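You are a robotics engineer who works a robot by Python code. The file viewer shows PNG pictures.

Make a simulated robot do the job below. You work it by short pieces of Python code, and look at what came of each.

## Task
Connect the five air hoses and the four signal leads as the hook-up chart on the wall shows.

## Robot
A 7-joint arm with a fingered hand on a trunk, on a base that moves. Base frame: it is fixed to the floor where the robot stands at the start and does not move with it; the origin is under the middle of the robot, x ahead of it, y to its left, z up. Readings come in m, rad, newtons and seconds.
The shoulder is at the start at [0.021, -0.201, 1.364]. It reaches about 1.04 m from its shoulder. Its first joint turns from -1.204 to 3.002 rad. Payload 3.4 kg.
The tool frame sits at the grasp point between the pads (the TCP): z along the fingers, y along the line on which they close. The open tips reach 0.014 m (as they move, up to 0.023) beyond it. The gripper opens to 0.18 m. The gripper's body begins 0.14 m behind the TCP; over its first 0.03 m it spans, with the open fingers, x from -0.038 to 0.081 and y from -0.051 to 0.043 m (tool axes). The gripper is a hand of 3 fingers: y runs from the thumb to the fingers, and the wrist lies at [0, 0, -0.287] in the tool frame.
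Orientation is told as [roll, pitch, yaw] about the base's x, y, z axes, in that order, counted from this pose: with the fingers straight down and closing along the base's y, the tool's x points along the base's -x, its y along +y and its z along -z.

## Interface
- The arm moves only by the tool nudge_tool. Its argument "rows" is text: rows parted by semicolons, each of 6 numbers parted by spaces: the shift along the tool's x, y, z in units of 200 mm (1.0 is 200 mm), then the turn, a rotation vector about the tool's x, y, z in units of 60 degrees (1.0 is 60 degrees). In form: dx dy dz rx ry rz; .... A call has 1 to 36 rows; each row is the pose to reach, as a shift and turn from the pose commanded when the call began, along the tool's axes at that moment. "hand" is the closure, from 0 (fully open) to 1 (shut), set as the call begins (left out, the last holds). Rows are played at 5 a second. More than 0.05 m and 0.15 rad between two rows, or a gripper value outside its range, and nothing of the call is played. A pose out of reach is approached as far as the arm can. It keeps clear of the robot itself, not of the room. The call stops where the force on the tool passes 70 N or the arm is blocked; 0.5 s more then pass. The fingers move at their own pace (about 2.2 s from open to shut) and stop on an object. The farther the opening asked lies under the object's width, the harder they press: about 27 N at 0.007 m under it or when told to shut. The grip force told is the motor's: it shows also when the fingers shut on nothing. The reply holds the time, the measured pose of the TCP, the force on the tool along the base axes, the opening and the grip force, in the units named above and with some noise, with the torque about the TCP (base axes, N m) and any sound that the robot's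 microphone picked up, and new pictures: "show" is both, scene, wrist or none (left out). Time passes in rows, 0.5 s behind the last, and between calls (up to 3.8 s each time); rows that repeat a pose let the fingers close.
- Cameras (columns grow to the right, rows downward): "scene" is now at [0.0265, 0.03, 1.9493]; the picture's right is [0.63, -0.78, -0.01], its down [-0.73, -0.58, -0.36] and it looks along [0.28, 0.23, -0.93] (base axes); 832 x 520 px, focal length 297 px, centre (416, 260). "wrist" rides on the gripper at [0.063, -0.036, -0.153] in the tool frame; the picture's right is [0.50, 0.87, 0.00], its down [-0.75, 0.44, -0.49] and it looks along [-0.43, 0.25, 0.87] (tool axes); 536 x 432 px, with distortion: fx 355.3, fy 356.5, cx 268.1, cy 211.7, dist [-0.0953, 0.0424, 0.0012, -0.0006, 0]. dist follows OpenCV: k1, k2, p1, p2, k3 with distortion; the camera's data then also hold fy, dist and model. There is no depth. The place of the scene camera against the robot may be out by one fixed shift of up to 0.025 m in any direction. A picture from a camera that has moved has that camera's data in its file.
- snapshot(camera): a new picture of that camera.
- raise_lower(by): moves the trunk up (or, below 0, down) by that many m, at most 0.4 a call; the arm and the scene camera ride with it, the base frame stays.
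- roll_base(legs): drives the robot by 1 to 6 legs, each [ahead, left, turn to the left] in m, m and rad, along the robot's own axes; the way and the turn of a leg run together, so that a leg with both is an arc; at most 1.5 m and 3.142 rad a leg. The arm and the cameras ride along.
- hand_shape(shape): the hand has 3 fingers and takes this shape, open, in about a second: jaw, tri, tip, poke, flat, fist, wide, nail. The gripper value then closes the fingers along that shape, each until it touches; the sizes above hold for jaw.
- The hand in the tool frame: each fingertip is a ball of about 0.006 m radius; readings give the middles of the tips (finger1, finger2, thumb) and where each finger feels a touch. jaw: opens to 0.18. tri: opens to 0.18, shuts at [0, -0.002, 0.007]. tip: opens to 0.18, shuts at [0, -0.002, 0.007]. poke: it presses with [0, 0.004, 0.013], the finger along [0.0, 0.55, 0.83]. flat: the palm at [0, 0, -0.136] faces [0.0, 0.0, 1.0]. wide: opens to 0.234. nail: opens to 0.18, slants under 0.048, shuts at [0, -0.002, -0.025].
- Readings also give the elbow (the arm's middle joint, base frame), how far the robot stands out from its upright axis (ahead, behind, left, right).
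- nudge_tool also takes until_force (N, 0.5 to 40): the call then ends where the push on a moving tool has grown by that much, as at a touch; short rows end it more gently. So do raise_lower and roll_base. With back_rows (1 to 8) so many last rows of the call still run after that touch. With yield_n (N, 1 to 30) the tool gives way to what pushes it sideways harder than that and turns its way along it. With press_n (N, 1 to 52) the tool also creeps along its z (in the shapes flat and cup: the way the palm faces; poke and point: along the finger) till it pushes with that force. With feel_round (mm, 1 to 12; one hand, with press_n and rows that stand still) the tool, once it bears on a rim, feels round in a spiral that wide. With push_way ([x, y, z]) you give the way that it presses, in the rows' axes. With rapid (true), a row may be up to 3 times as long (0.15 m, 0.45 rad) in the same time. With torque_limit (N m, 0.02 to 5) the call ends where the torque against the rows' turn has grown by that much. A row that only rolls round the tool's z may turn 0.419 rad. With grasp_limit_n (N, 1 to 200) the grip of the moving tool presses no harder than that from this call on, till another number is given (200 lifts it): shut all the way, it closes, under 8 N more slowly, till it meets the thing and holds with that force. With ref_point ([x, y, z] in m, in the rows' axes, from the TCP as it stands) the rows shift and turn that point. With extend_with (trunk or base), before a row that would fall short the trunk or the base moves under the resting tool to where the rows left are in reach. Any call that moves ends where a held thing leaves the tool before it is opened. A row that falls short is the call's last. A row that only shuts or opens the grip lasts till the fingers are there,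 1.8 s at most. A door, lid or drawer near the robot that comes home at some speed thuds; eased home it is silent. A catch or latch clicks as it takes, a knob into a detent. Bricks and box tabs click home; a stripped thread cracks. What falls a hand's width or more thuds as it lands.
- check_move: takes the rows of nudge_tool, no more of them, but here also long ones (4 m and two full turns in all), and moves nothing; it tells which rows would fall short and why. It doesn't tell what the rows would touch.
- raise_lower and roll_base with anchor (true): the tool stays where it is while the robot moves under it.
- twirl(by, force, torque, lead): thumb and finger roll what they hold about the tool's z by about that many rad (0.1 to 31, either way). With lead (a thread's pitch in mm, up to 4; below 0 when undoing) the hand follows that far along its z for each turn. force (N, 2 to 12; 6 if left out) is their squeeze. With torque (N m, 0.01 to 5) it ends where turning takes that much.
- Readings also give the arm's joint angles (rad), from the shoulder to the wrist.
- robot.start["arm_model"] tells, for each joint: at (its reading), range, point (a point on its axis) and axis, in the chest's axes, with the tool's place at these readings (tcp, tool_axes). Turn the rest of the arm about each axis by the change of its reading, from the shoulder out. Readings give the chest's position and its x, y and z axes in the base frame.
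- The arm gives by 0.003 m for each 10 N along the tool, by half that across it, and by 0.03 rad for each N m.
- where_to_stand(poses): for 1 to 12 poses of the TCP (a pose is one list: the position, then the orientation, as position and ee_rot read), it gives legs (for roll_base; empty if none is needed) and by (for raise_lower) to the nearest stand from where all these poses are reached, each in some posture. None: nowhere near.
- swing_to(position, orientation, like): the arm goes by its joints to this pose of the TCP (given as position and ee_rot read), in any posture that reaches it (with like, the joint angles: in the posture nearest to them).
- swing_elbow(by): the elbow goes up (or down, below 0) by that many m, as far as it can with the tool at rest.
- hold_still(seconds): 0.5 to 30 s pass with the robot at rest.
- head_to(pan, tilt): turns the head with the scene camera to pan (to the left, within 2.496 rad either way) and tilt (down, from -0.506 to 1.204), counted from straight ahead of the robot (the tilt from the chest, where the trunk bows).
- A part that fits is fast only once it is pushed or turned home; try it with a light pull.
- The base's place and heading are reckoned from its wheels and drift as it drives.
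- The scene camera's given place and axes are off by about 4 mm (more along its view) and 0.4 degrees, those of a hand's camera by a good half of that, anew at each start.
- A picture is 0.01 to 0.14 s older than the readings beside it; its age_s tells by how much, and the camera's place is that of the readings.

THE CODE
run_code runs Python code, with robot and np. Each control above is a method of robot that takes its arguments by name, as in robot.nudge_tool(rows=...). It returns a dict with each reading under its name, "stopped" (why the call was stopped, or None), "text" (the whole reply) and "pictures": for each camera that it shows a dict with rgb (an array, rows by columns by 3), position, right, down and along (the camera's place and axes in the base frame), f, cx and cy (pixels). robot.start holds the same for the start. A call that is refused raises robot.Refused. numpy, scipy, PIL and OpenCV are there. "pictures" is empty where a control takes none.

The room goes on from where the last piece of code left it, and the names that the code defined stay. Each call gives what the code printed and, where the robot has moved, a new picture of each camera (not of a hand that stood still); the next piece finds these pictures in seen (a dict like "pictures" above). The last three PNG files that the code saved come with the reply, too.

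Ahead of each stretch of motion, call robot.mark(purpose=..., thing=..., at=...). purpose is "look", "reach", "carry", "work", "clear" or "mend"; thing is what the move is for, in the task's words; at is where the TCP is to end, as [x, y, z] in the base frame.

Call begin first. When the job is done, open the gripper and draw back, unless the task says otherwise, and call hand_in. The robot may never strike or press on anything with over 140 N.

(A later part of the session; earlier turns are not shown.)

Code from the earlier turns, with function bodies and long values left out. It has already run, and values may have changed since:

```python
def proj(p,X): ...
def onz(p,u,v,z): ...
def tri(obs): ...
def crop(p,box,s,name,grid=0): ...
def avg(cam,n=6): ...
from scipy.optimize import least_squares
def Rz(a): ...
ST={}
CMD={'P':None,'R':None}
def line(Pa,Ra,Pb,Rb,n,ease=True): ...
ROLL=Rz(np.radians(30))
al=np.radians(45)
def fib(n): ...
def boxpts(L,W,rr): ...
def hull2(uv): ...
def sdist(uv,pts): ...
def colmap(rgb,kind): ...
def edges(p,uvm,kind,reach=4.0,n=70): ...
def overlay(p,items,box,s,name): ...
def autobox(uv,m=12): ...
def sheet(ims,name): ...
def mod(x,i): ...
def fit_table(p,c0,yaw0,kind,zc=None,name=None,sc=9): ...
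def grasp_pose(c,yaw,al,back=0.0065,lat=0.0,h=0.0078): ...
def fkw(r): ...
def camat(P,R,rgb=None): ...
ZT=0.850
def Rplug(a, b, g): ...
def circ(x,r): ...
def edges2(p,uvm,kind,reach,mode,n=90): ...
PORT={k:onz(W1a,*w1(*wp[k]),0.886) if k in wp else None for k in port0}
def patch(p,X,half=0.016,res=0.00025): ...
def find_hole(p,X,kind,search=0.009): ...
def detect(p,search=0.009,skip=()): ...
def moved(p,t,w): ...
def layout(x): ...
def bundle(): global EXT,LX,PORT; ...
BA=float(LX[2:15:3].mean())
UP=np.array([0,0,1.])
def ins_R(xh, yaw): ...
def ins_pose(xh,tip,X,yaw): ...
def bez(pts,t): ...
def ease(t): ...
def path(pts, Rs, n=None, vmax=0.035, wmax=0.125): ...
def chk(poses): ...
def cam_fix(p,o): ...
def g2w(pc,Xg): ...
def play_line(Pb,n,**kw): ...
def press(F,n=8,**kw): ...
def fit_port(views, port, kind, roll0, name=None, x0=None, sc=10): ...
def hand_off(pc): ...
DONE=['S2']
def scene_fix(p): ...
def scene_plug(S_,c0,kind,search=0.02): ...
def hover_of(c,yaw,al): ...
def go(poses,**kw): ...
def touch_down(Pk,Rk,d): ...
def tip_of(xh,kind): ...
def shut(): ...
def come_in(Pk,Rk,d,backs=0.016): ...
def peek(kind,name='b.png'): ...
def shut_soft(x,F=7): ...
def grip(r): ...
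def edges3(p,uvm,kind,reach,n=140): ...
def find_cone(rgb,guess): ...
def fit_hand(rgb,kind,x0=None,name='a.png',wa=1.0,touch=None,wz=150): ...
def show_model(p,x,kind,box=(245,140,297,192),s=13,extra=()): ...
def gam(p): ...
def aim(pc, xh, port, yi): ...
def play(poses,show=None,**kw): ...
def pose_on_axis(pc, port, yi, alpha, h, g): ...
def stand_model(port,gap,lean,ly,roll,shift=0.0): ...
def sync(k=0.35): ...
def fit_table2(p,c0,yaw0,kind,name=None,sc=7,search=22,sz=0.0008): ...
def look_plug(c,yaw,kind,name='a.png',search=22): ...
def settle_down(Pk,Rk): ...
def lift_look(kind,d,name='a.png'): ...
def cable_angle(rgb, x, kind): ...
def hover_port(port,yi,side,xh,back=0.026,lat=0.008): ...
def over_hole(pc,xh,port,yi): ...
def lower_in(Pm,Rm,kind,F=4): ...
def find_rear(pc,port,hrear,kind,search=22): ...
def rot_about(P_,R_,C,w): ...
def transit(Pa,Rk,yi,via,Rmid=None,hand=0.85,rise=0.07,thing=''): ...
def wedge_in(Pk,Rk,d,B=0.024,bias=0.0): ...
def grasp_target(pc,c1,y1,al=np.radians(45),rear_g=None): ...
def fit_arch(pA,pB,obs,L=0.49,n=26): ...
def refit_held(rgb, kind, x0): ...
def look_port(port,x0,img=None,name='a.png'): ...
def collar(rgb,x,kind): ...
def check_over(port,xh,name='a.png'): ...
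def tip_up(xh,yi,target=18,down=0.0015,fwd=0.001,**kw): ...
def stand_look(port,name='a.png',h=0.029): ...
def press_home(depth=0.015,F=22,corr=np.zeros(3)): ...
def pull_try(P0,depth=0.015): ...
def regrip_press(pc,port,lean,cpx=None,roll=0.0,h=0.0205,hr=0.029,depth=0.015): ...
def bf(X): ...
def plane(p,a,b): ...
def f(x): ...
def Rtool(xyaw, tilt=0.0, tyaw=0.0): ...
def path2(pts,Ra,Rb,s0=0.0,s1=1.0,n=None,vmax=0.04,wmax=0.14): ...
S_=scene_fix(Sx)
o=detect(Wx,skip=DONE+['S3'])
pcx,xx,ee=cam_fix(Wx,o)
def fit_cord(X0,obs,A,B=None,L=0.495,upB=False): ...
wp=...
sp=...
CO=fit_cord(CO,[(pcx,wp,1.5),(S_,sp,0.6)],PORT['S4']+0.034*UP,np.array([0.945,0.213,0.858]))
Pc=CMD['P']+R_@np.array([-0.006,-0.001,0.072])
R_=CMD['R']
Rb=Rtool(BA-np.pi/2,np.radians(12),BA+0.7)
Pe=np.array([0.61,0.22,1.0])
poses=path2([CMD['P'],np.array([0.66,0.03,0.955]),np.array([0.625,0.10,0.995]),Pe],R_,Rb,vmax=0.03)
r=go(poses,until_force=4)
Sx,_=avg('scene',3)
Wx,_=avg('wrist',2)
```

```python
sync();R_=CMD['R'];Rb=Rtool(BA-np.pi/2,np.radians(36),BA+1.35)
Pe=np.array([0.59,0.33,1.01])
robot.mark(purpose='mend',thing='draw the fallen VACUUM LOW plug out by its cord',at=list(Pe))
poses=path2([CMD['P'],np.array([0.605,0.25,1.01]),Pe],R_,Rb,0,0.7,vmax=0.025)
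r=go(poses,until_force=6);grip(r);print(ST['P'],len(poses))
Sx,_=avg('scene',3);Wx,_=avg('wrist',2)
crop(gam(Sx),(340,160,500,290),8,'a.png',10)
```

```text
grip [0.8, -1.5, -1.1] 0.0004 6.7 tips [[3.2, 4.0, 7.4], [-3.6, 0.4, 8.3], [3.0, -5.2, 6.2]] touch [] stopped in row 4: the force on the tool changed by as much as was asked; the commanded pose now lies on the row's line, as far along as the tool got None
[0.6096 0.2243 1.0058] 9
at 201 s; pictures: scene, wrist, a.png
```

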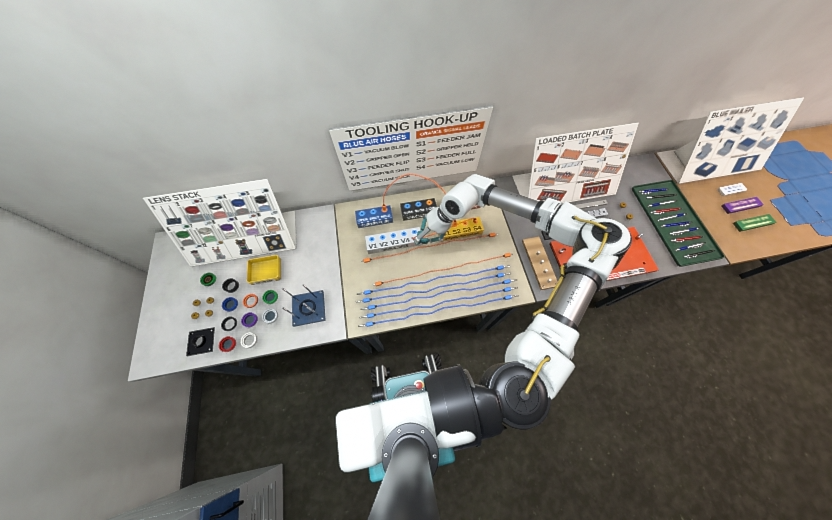

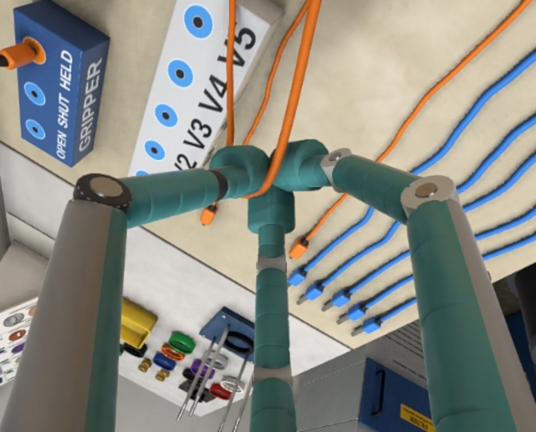

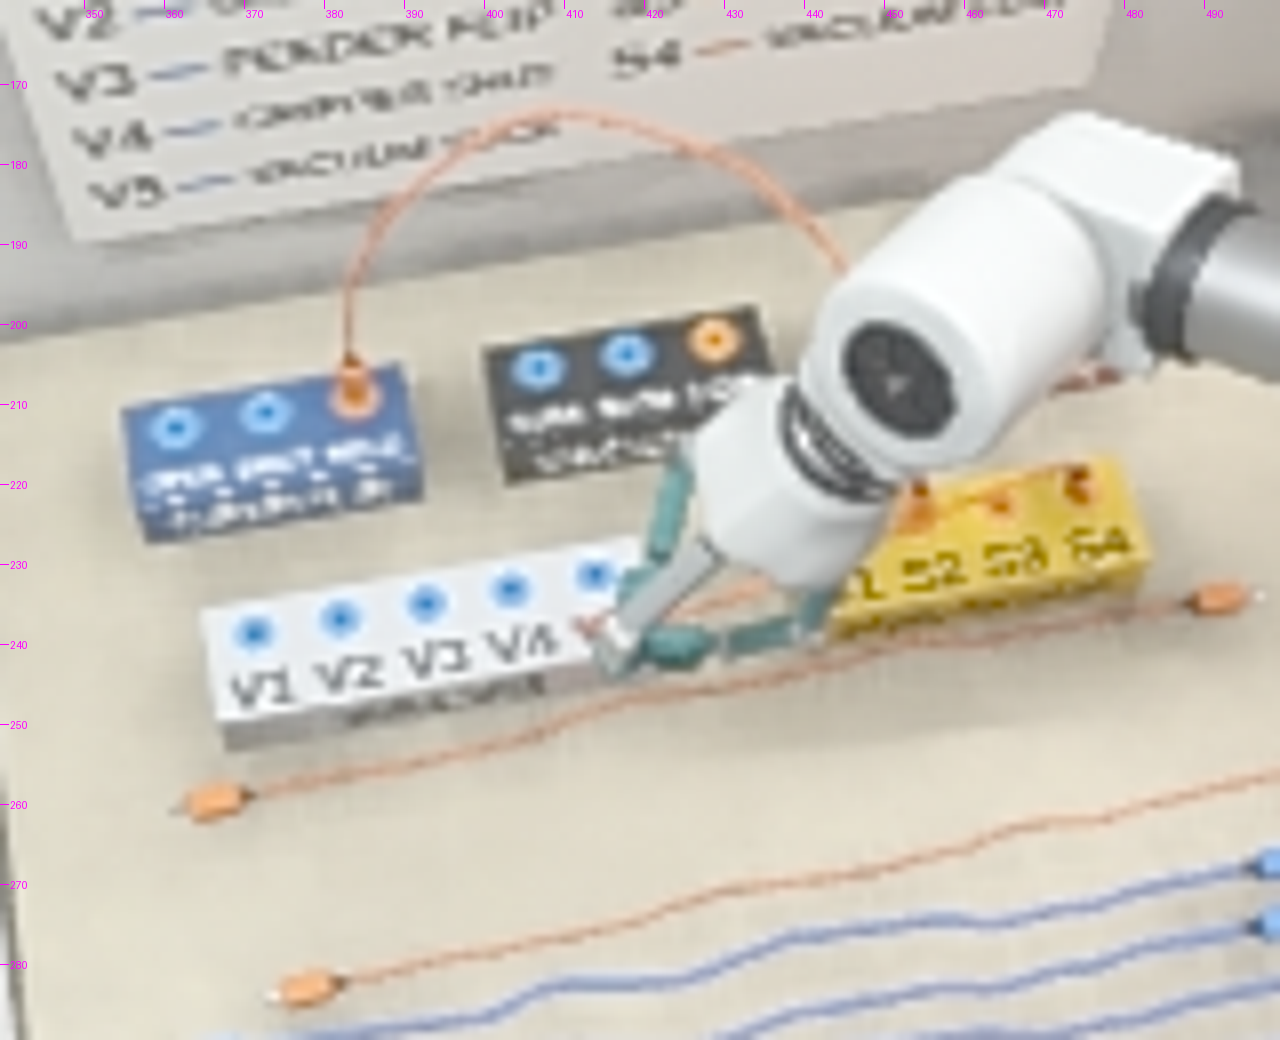

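```python
o=detect(Wx,skip=DONE);pcx,xx,ee=cam_fix(Wx,o);print(list(o))
T=ST['P']+ST['R']@np.array([-0.005,-0.022,-0.005]);print('thumb bend',T)
n,k=plane(pcx,(231.5,140),(232,0))
for z in (0.86,0.88,0.90,0.93,0.96,1.0):
  for L in (0.2,0.23):
    g=lambda x:[n@np.r_[x,z]-k,np.linalg.norm(np.r_[x,z]-T)-L]
    x=least_squares(g,[0.75,0.1]).x;print(z,L,x.round(3),bf(np.r_[x,z]).round(3),proj(S_,np.r_[x,z]).round(0))
print('S4 leg',np.linalg.norm(T-PORT['S4']-0.034*UP))
crop(gam(Wx),(160,0,360,240),5,'b.png',10)
# cord widths along the trailing leg
a=Wx['rgb'].astype(float);cm=(a[...,0]-a[...,2])
for v in range(5,140,15):
    row=cm[v,215:250];b=np.median(np.r_[row[:6],row[-6:]]);print(v,round(((row-b)/(row.max()-b)).clip(0,1).sum(),1),end=' | ')
print()
for v in range(5,140,15):
    u=int(316-v*0.245);row=cm[v,u-12:u+16];b=np.median(row[-6:]);print(v,round(((row-b)/(row.max()-b)).clip(0,1).sum(),1),end=' | ')
print(robot.snapshot(camera='scene').keys())
```

```text
['V2', 'V3', 'V4', 'V5', 'OPEN', 'SHUT']
thumb bend [0.63   0.2291 1.0155]
0.86 0.2 [0.736 0.162] [-0.107  0.007  0.86 ] [[432. 227.]]
0.86 0.23 [0.76  0.121] [-0.088 -0.037  0.86 ] [[441. 222.]]
0.88 0.2 [0.743 0.135] [-0.104 -0.021  0.88 ] [[439. 223.]]
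0.88 0.23 [0.763 0.1  ] [-0.088 -0.058  0.88 ] [[446. 219.]]
0.9 0.2 [0.746 0.114] [-0.103 -0.042  0.9  ] [[444. 220.]]
0.9 0.23 [0.764 0.082] [-0.089 -0.075  0.9  ] [[451. 216.]]
0.93 0.2 [0.746 0.09 ] [-0.106 -0.065  0.93 ] [[450. 216.]]
0.93 0.23 [0.763 0.062] [-0.093 -0.096  0.93 ] [[457. 212.]]
0.96 0.2 [0.742 0.073] [-0.112 -0.082  0.96 ] [[456. 212.]]
0.96 0.23 [0.758 0.046] [-0.099 -0.11   0.96 ] [[462. 208.]]
1.0 0.2 [0.733 0.058] [-0.123 -0.096  1.   ] [[461. 208.]]
1.0 0.23 [0.748 0.032] [-0.111 -0.123  1.   ] [[467. 204.]]
S4 leg 0.2795397287863582
5 6.4 | 20 6.1 | 35 6.3 | 50 6.3 | 65 6.0 | 80 6.1 | 95 6.9 | 110 7.4 | 125 7.6 | 
5 15.4 | 20 12.1 | 35 10.5 | 50 10.2 | 65 9.9 | 80 9.9 | 95 9.7 | 110 9.3 | 125 9.2 | dict_keys(['stopped', 'text', 'taken', 'pictures'])
at 201 s; pictures: b.png
```

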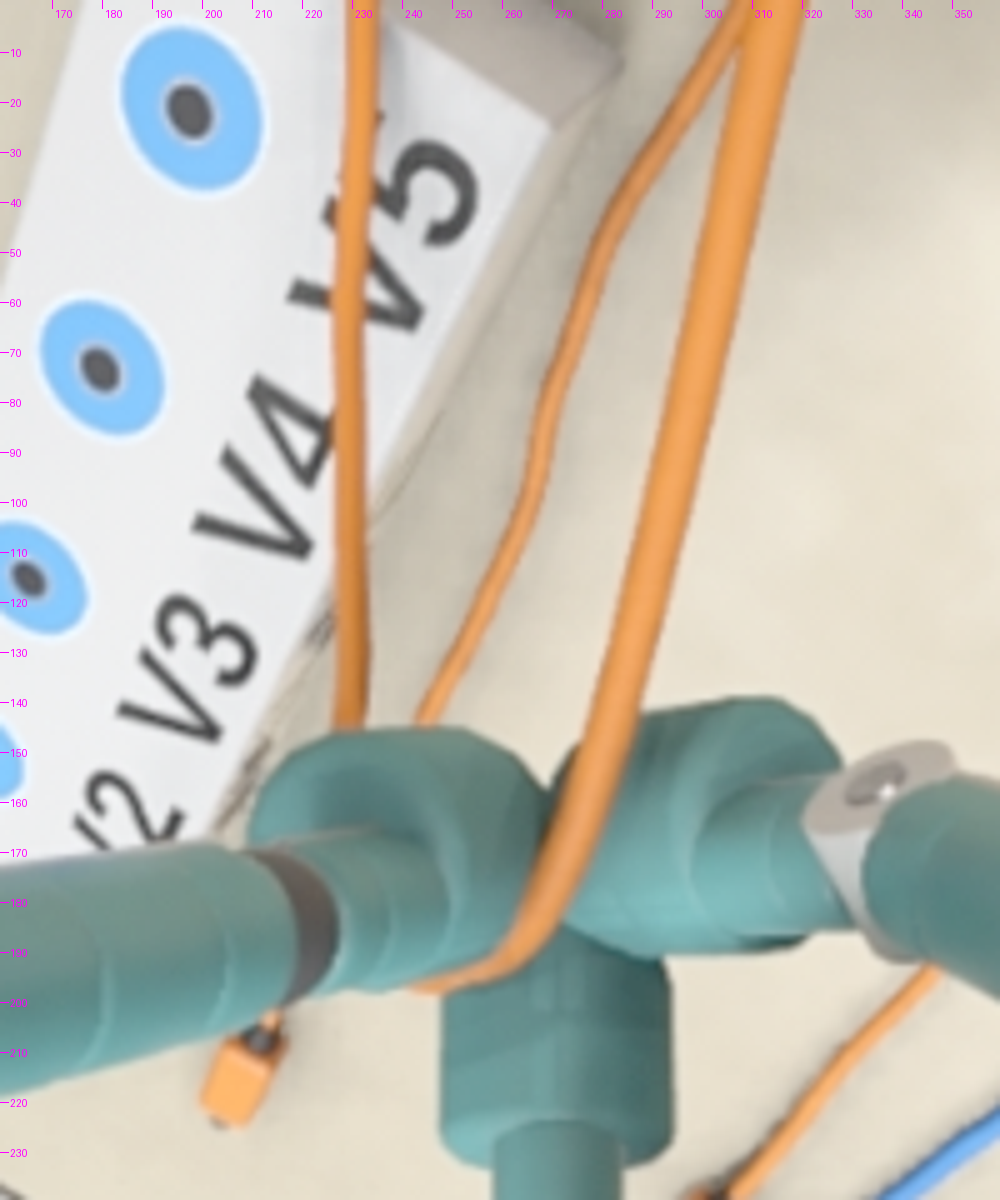

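```python
sync();R_=CMD['R'];Rb=Rtool(BA-np.pi/2,np.radians(36),BA+1.35)
Pe=np.array([0.585,0.29,1.10])
robot.mark(purpose='mend',thing='draw the fallen VACUUM LOW plug out by its cord',at=list(Pe))
poses=path2([CMD['P'],np.array([0.60,0.20,1.085]),Pe],R_,Rb,0,0.7,vmax=0.025)
r=go(poses,until_force=10);grip(r);print(ST['P'],len(poses))
Sx,_=avg('scene',3);Wx,_=avg('wrist',2)
crop(gam(Sx),(340,160,500,290),8,'a.png',10)
```

```text
grip [3.6, -6.8, -3.9] 0.0004 7.0 tips [[4.0, 3.3, 6.8], [-3.6, 0.4, 8.3], [3.3, -6.4, 6.8]] touch [] stopped in row 4: the force on the tool changed by as much as was asked; the commanded pose now lies on the row's line, as far along as the tool got None
[0.6022 0.2172 1.0538] 7
at 204 s; pictures: scene, wrist, a.png
```

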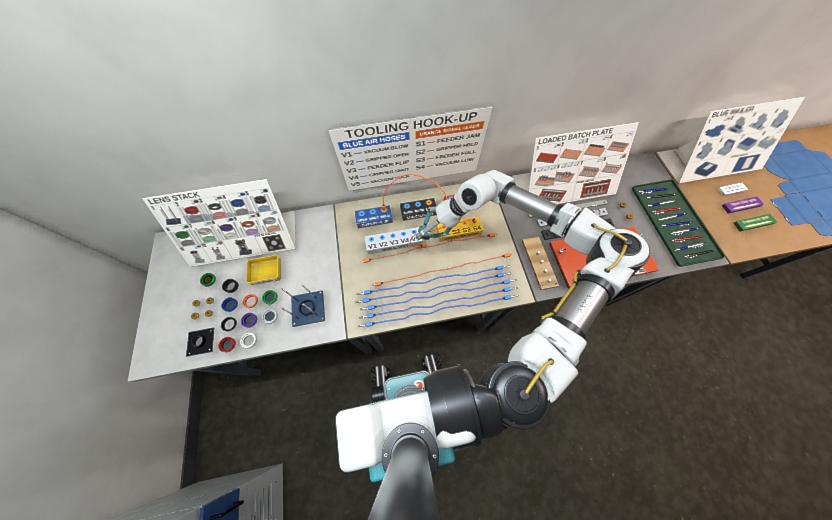

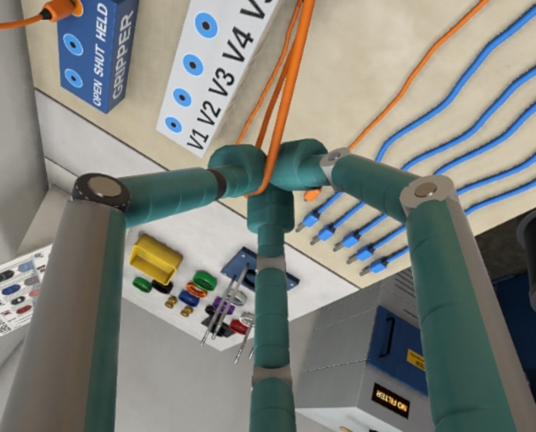

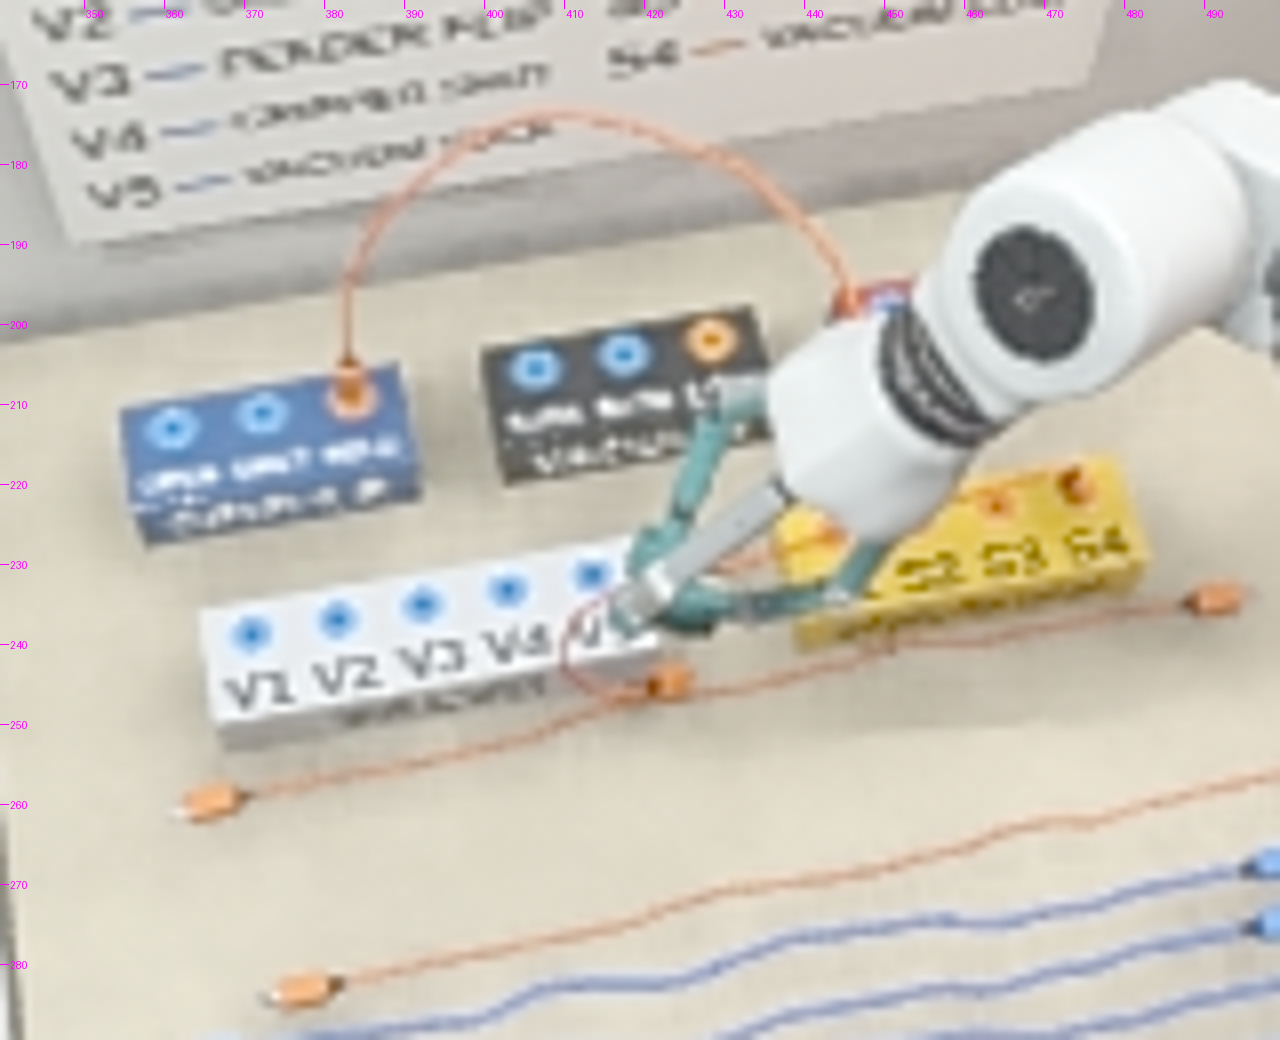

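```python
R_=CMD['R']
Pe=np.array([0.57,0.125,1.095])
robot.mark(purpose='mend',thing='lay the fallen VACUUM LOW plug on the open part of the table',at=list(Pe))
poses=path2([CMD['P'],np.array([0.605,0.185,1.06]),np.array([0.585,0.15,1.09]),Pe],R_,R_,vmax=0.02)
print([round(float(np.linalg.norm(p[0]-PORT['S4']-0.034*UP)),3) for p in [(CMD['P'],0)]+poses])
r=go(poses);grip(r);sync();print(ST['P'],len(poses))
Sx,_=avg('scene',3);Wx,_=avg('wrist',2)
crop(gam(Sx),(340,160,500,290),8,'a.png',10)
```

```text
[0.296, 0.291, 0.284, 0.279, 0.275, 0.274, 0.274, 0.274, 0.274]
grip [0.7, -0.7, -0.8] 0.0004 7.6 tips [[2.9, 4.0, 6.9], [-3.6, 0.4, 8.3], [2.8, -4.8, 6.3]] touch [] None None
[0.5676 0.1278 1.0943] 8
at 210 s; pictures: scene, wrist, a.png
```

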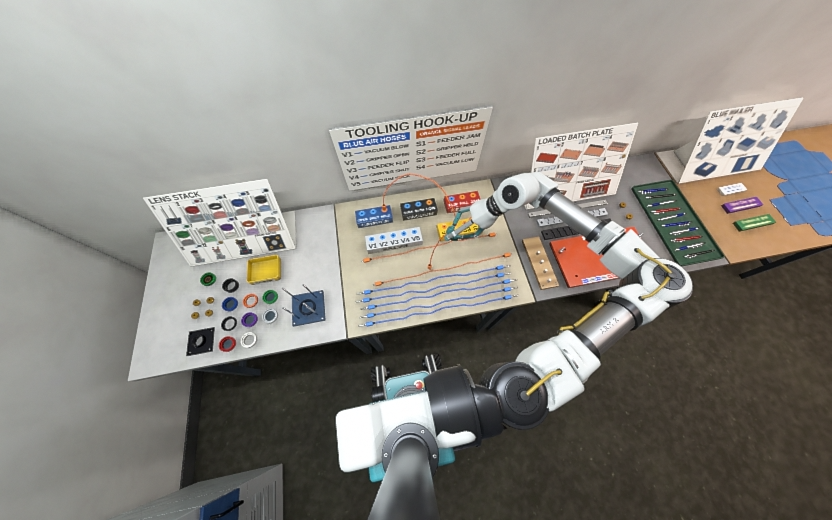

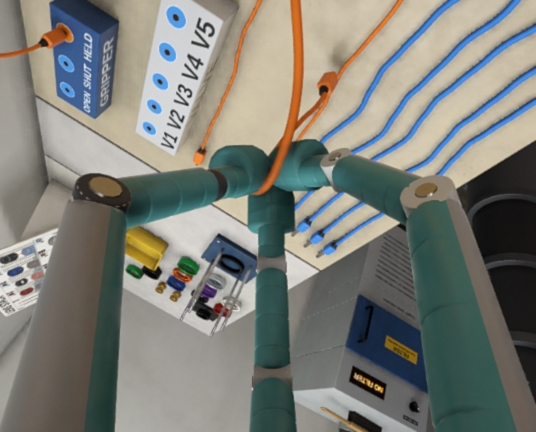

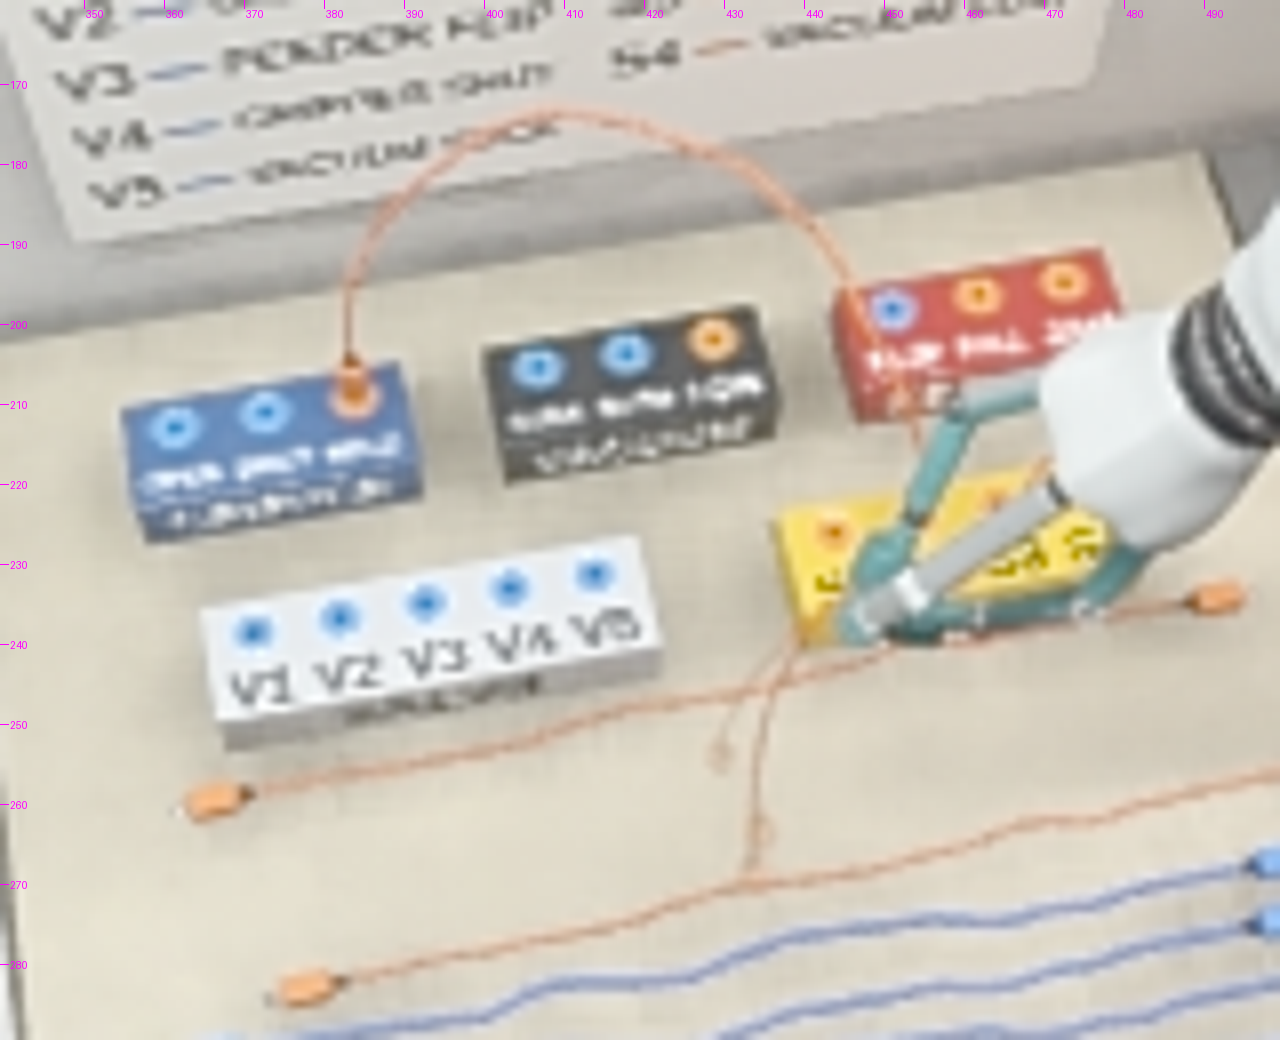

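```python
Sx,_=avg('scene',2);Wx,_=avg('wrist',2);S_=scene_fix(Sx);o=detect(Wx,skip=DONE);pcx,xx,ee=cam_fix(Wx,o)
crop(gam(Sx),(410,220,470,280),12,'a.png',5);crop(gam(Wx),(270,50,370,160),8,'b.png',10)
```

```text
at 216 s; pictures: a.png, b.png
```

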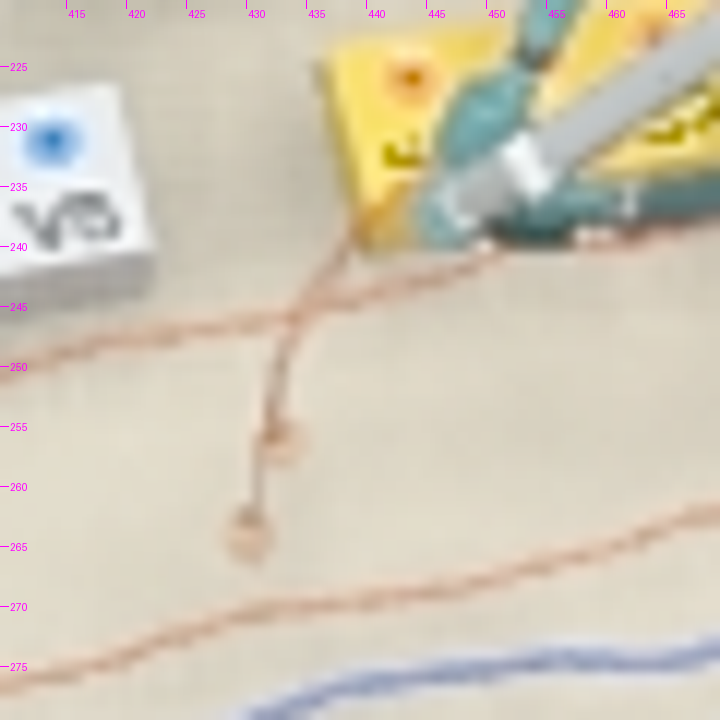

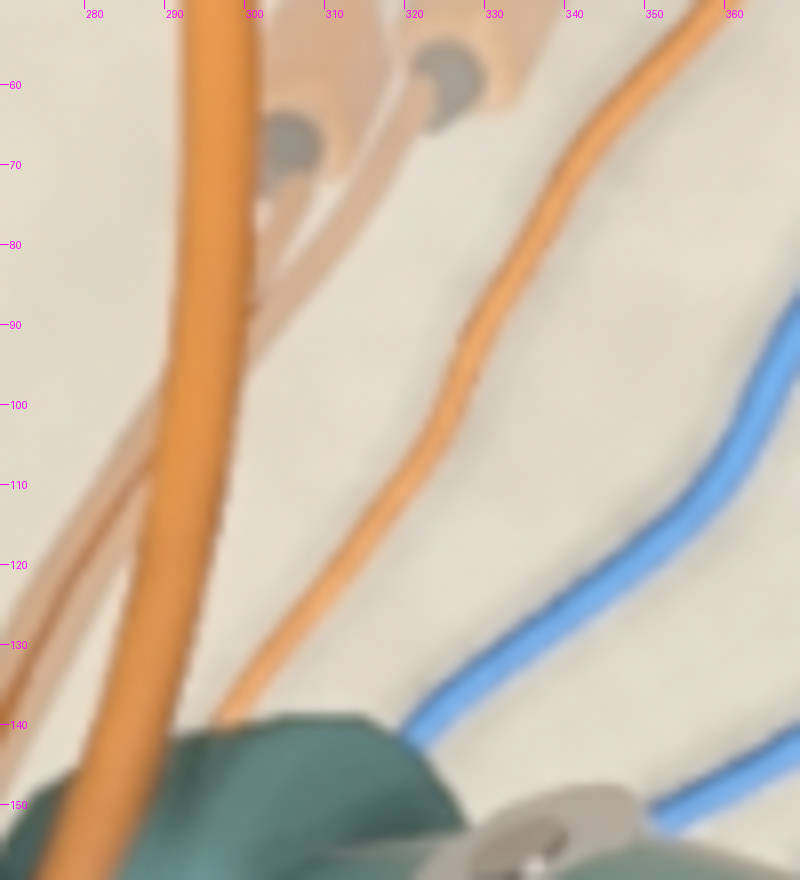

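```python
X,e=tri([(S_,431.5,259.0),(pcx,314,66)]);print(X,e,X-ST['P'])
print('o4 cord',[onz(S_,*uv,ZT+0.002).round(3) for uv in [(430,270.3),(410,275.5),(395,278.5)]],'o1 cord',[onz(S_,*uv,ZT+0.002).round(3) for uv in [(430,245.7),(410,250),(390,255.3)]])
```

```text
[0.5698 0.1813 0.8989] [0.0014382702210372902, 0.001438270221037398] [ 0.0022  0.0535 -0.1954]
o4 cord [array([0.543, 0.189, 0.852]), array([0.527, 0.27 , 0.852]), array([0.518, 0.331, 0.852])] o1 cord [array([0.653, 0.179, 0.852]), array([0.639, 0.263, 0.852]), array([0.621, 0.346, 0.852])]
at 216 s; pictures: none, as the robot has not moved
```

```python
R_=CMD['R']
from scipy.interpolate import CubicSpline
def spline(pts,n):
    pts=np.array(pts);s=np.r_[0,np.cumsum(np.linalg.norm(np.diff(pts,axis=0),axis=1))];cs=CubicSpline(s/s[-1],pts,bc_type='natural')
    return [cs(ease(t)) for t in np.linspace(0,1,n+1)[1:]]
pts=[CMD['P'],[0.580,0.150,1.086],[0.586,0.140,1.070],[0.592,0.095,1.04],[0.596,0.060,0.995],[0.597,0.065,0.945],[0.596,0.105,0.90]]
poses=[(p,R_) for p in spline(pts,22)]
print([round(float(np.linalg.norm(p[0]-PORT['S4']-0.034*UP)),3) for p in poses])
robot.mark(purpose='mend',thing='lay the fallen VACUUM LOW plug on the open part of the table',at=list(poses[-1][0]))
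r=go(poses);grip(r);sync()
Sx,_=avg('scene',2);Wx,_=avg('wrist',2)
crop(gam(Sx),(340,160,500,290),8,'a.png',10)
```

```text
[0.277, 0.279, 0.278, 0.273, 0.26, 0.247, 0.235, 0.223, 0.212, 0.199, 0.187, 0.176, 0.167, 0.162, 0.159, 0.16, 0.163, 0.167, 0.172, 0.177, 0.181, 0.184]
grip [0.2, 0.0, -0.5] 0.0004 7.1 tips [[2.9, 4.0, 6.9], [-3.6, 0.4, 8.3], [2.8, -4.8, 6.3]] touch [] None None
at 222 s; pictures: scene, wrist, a.png
```

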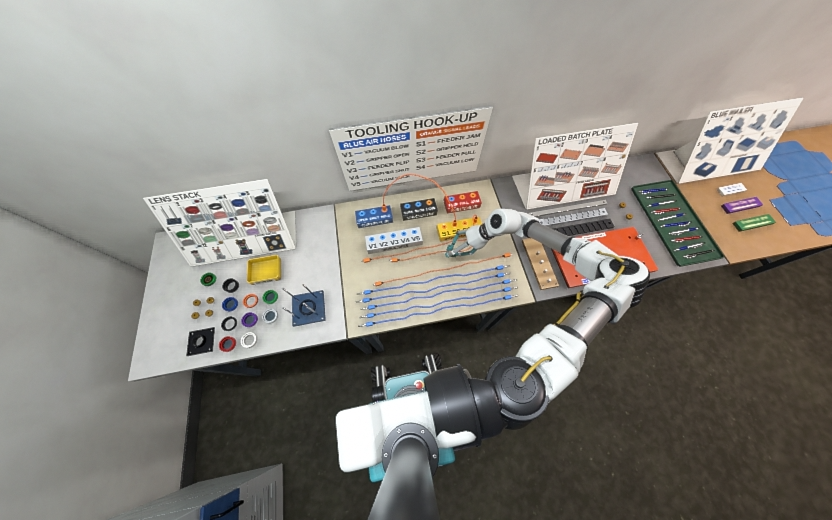

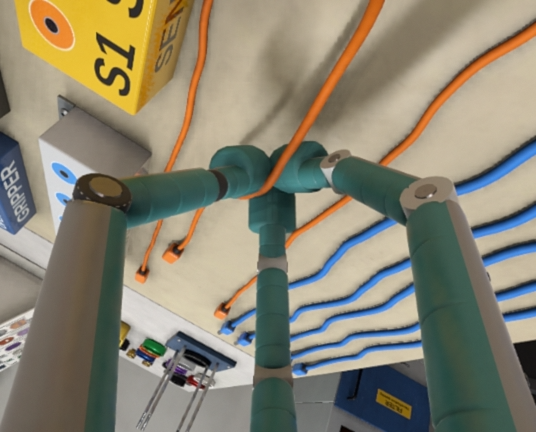

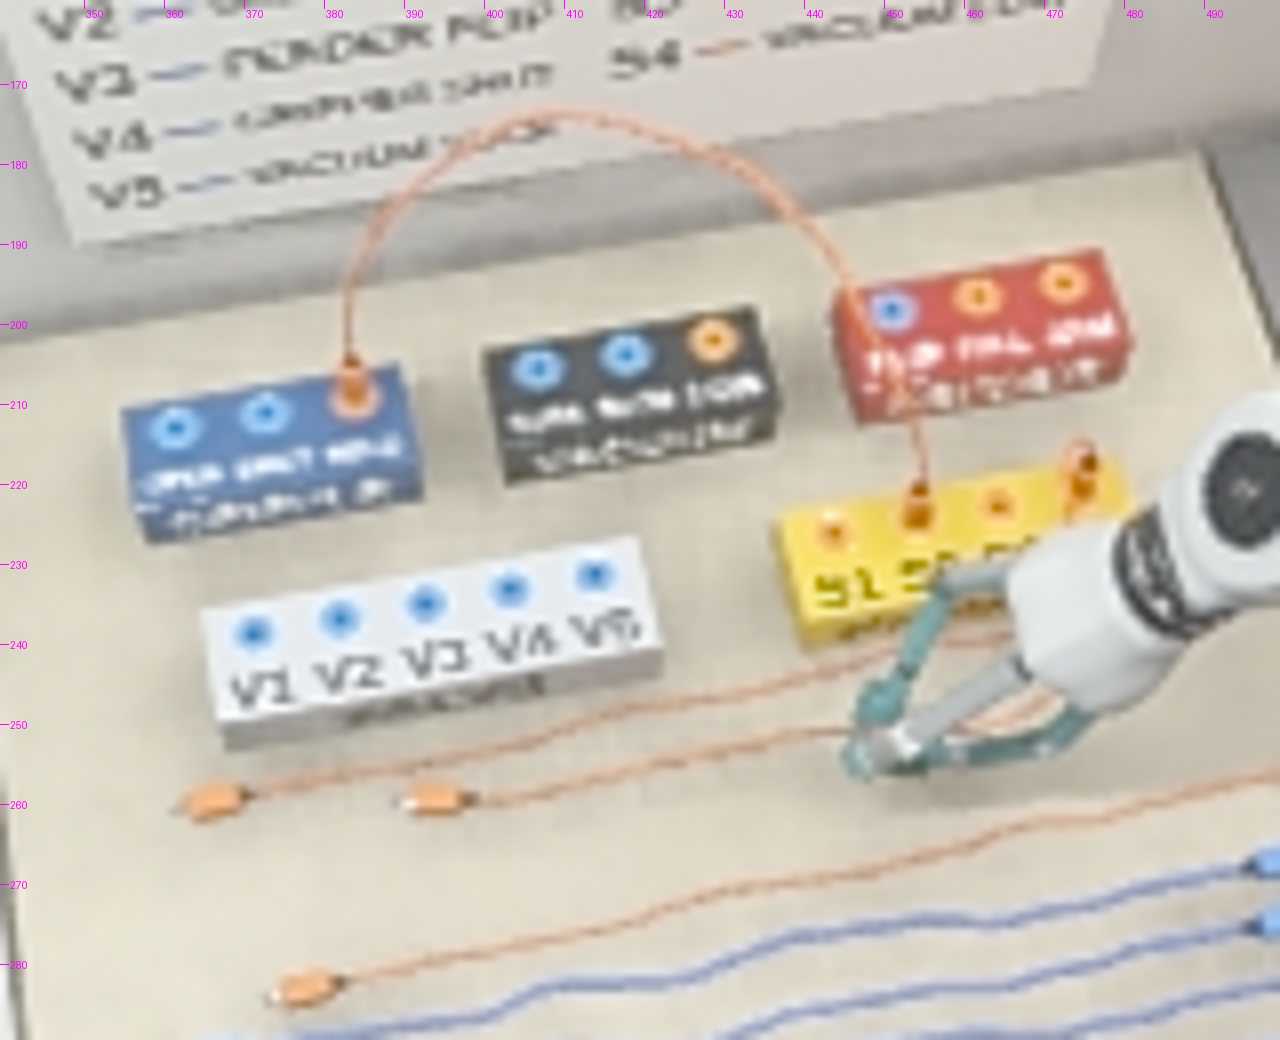

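```python
S_=scene_fix(Sx);o=detect(Wx,skip=DONE);pcx,xx,ee=cam_fix(Wx,o);print(list(o),ee)
c,yy,sz=scene_plug(S_,onz(S_,394,259.5,0.857),'o');print(c,yy,sz,bf(c))
print('V front',bf(onz(S_,368,249.5,0.8917)),bf(onz(S_,421.5,240,0.8917)),bf(onz(pcx,150,153,0.8917)))
print('S front',bf(onz(pcx,134,113,0.8917)))
G=ST['R']@ROLL.T
for nm,s,w in (('thumb knuckle',(458,230.5),(103,196)),('f1 knuckle',(472.5,252.5),(428,198)),('thumb dip',(452.5,243),(220,184))):
    X,e=tri([(S_,*s),(pcx,*w)]);print(nm,((X-ST['P'])@G*1000).round(0),e)
crop(gam(Sx),(435,215,500,270),16,'a.png',5)
```

```text
['V5', 'S1'] 0.019001025363110102
[0.5996 0.3304 0.857 ] -0.13597373107896418 [0.0114 0.0177] [-0.2229  0.1904  0.857 ]
V front [-0.1753  0.2857  0.8917] [-0.1748  0.0672  0.8917] [-0.1897  0.0088  0.8917]
S front [-0.1764 -0.0139  0.8917]
thumb knuckle [ 29. -49. -68.] [0.004104096109825283, 0.004104096109825061]
f1 knuckle [ 28.  45. -68.] [0.0029507700813734892, 0.0029507700813734615]
thumb dip [ 12. -22. -24.] [0.0022722574795675243, 0.0022722574795675425]
at 222 s; pictures: a.png
```

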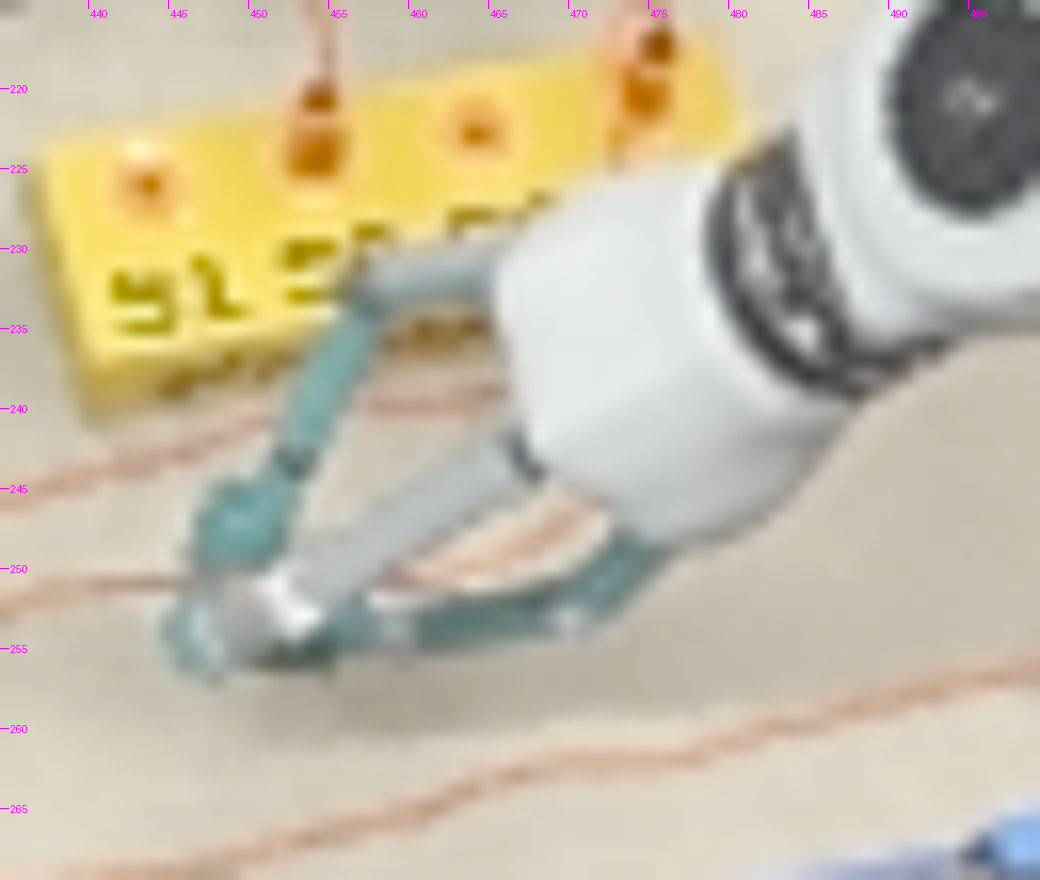

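```python
R_=CMD['R'];Pe=np.array([0.555,0.075,0.905]);Rb=Rz(0.28)@R_
robot.mark(purpose='mend',thing='lay the fallen VACUUM LOW plug on the open part of the table',at=list(Pe))
poses=path2([CMD['P'],np.array([0.565,0.108,0.915]),Pe],R_,Rb,0,0.6,n=6)
r=go(poses);grip(r);sync()
Sx,_=avg('scene',2);S_=scene_fix(Sx)
c,yy,sz=scene_plug(S_,np.array([0.585,0.31]),'o',0.03);print(c,yy,sz,bf(c))
crop(gam(Sx),(340,200,500,300),8,'a.png',10)
```

```text
grip [0.0, 0.0, -0.7] 0.0004 7.6 tips [[2.9, 4.0, 6.9], [-3.6, 0.4, 8.3], [2.8, -4.8, 6.3]] touch [] None None
[0.5922 0.3011 0.857 ] -0.374088201704185 [0.0118 0.0195] [-0.2337  0.1622  0.857 ]
at 224 s; pictures: scene, wrist, a.png
```

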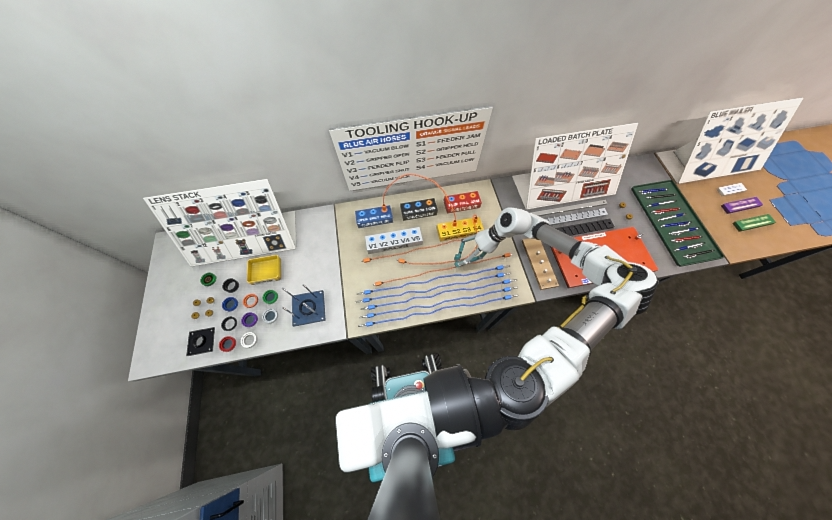

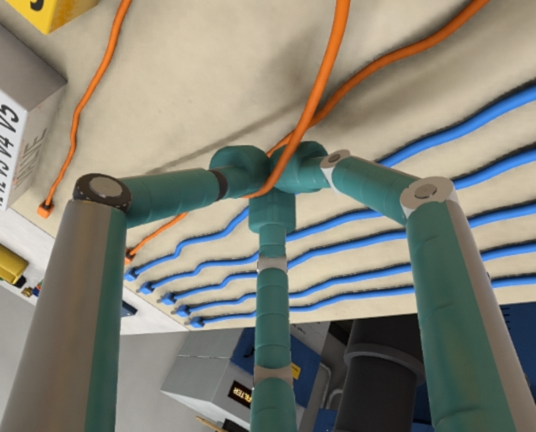

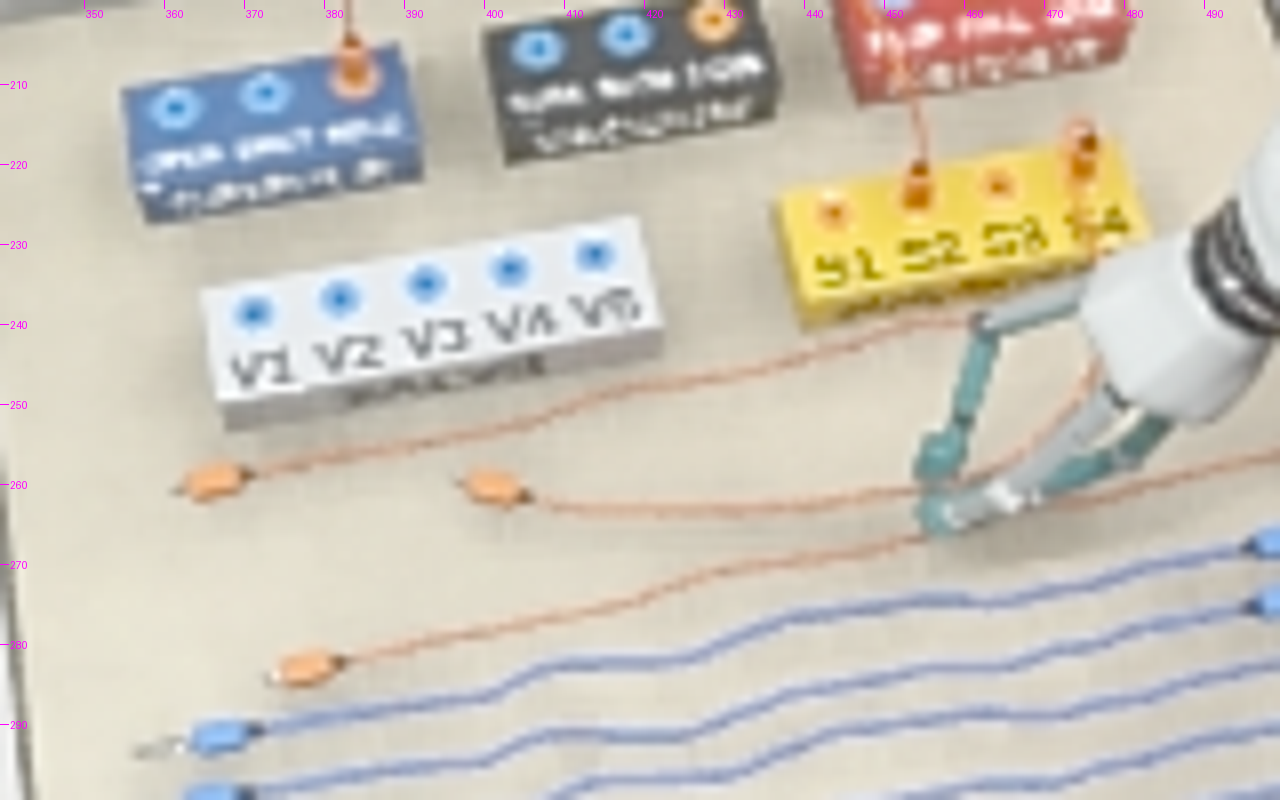

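```python
yaw=1.33;Pa,Rk,Pk=hover_of(c,yaw,al)
P0=CMD['P'].copy();R_=CMD['R']
poses=[(P0,R_),(P0+0.003*UP,R_),(P0+0.015*UP,R_)]+path2([P0+0.015*UP,P0+[0.0,0.02,0.06],Pa+[-0.015,-0.06,0.04],Pa+0.01*UP],R_,Rk,0.1,0.95)
robot.mark(purpose='reach',thing='free plug of the S4 signal lead',at=list(Pk))
r=go(poses,hand=0.85);sync();grip(r)
Sx,_=avg('scene',2);crop(gam(Sx),(340,200,500,300),8,'b.png',10)
pc,c1,y1=look_plug(c,yaw,'o',search=50)
```

```text
grip [0.5, 0.8, -0.7] 0.0285 0.0 tips [[10.5, 17.7, 7.3], [-20.3, -1.6, 7.3], [9.6, -17.7, 7.2]] touch [] None None
plug [0.6058 0.3638 0.8565] 1.201 res 0.19 48 ports ['V1', 'V2']
at 228 s; pictures: scene, wrist, b.png, a.png
```

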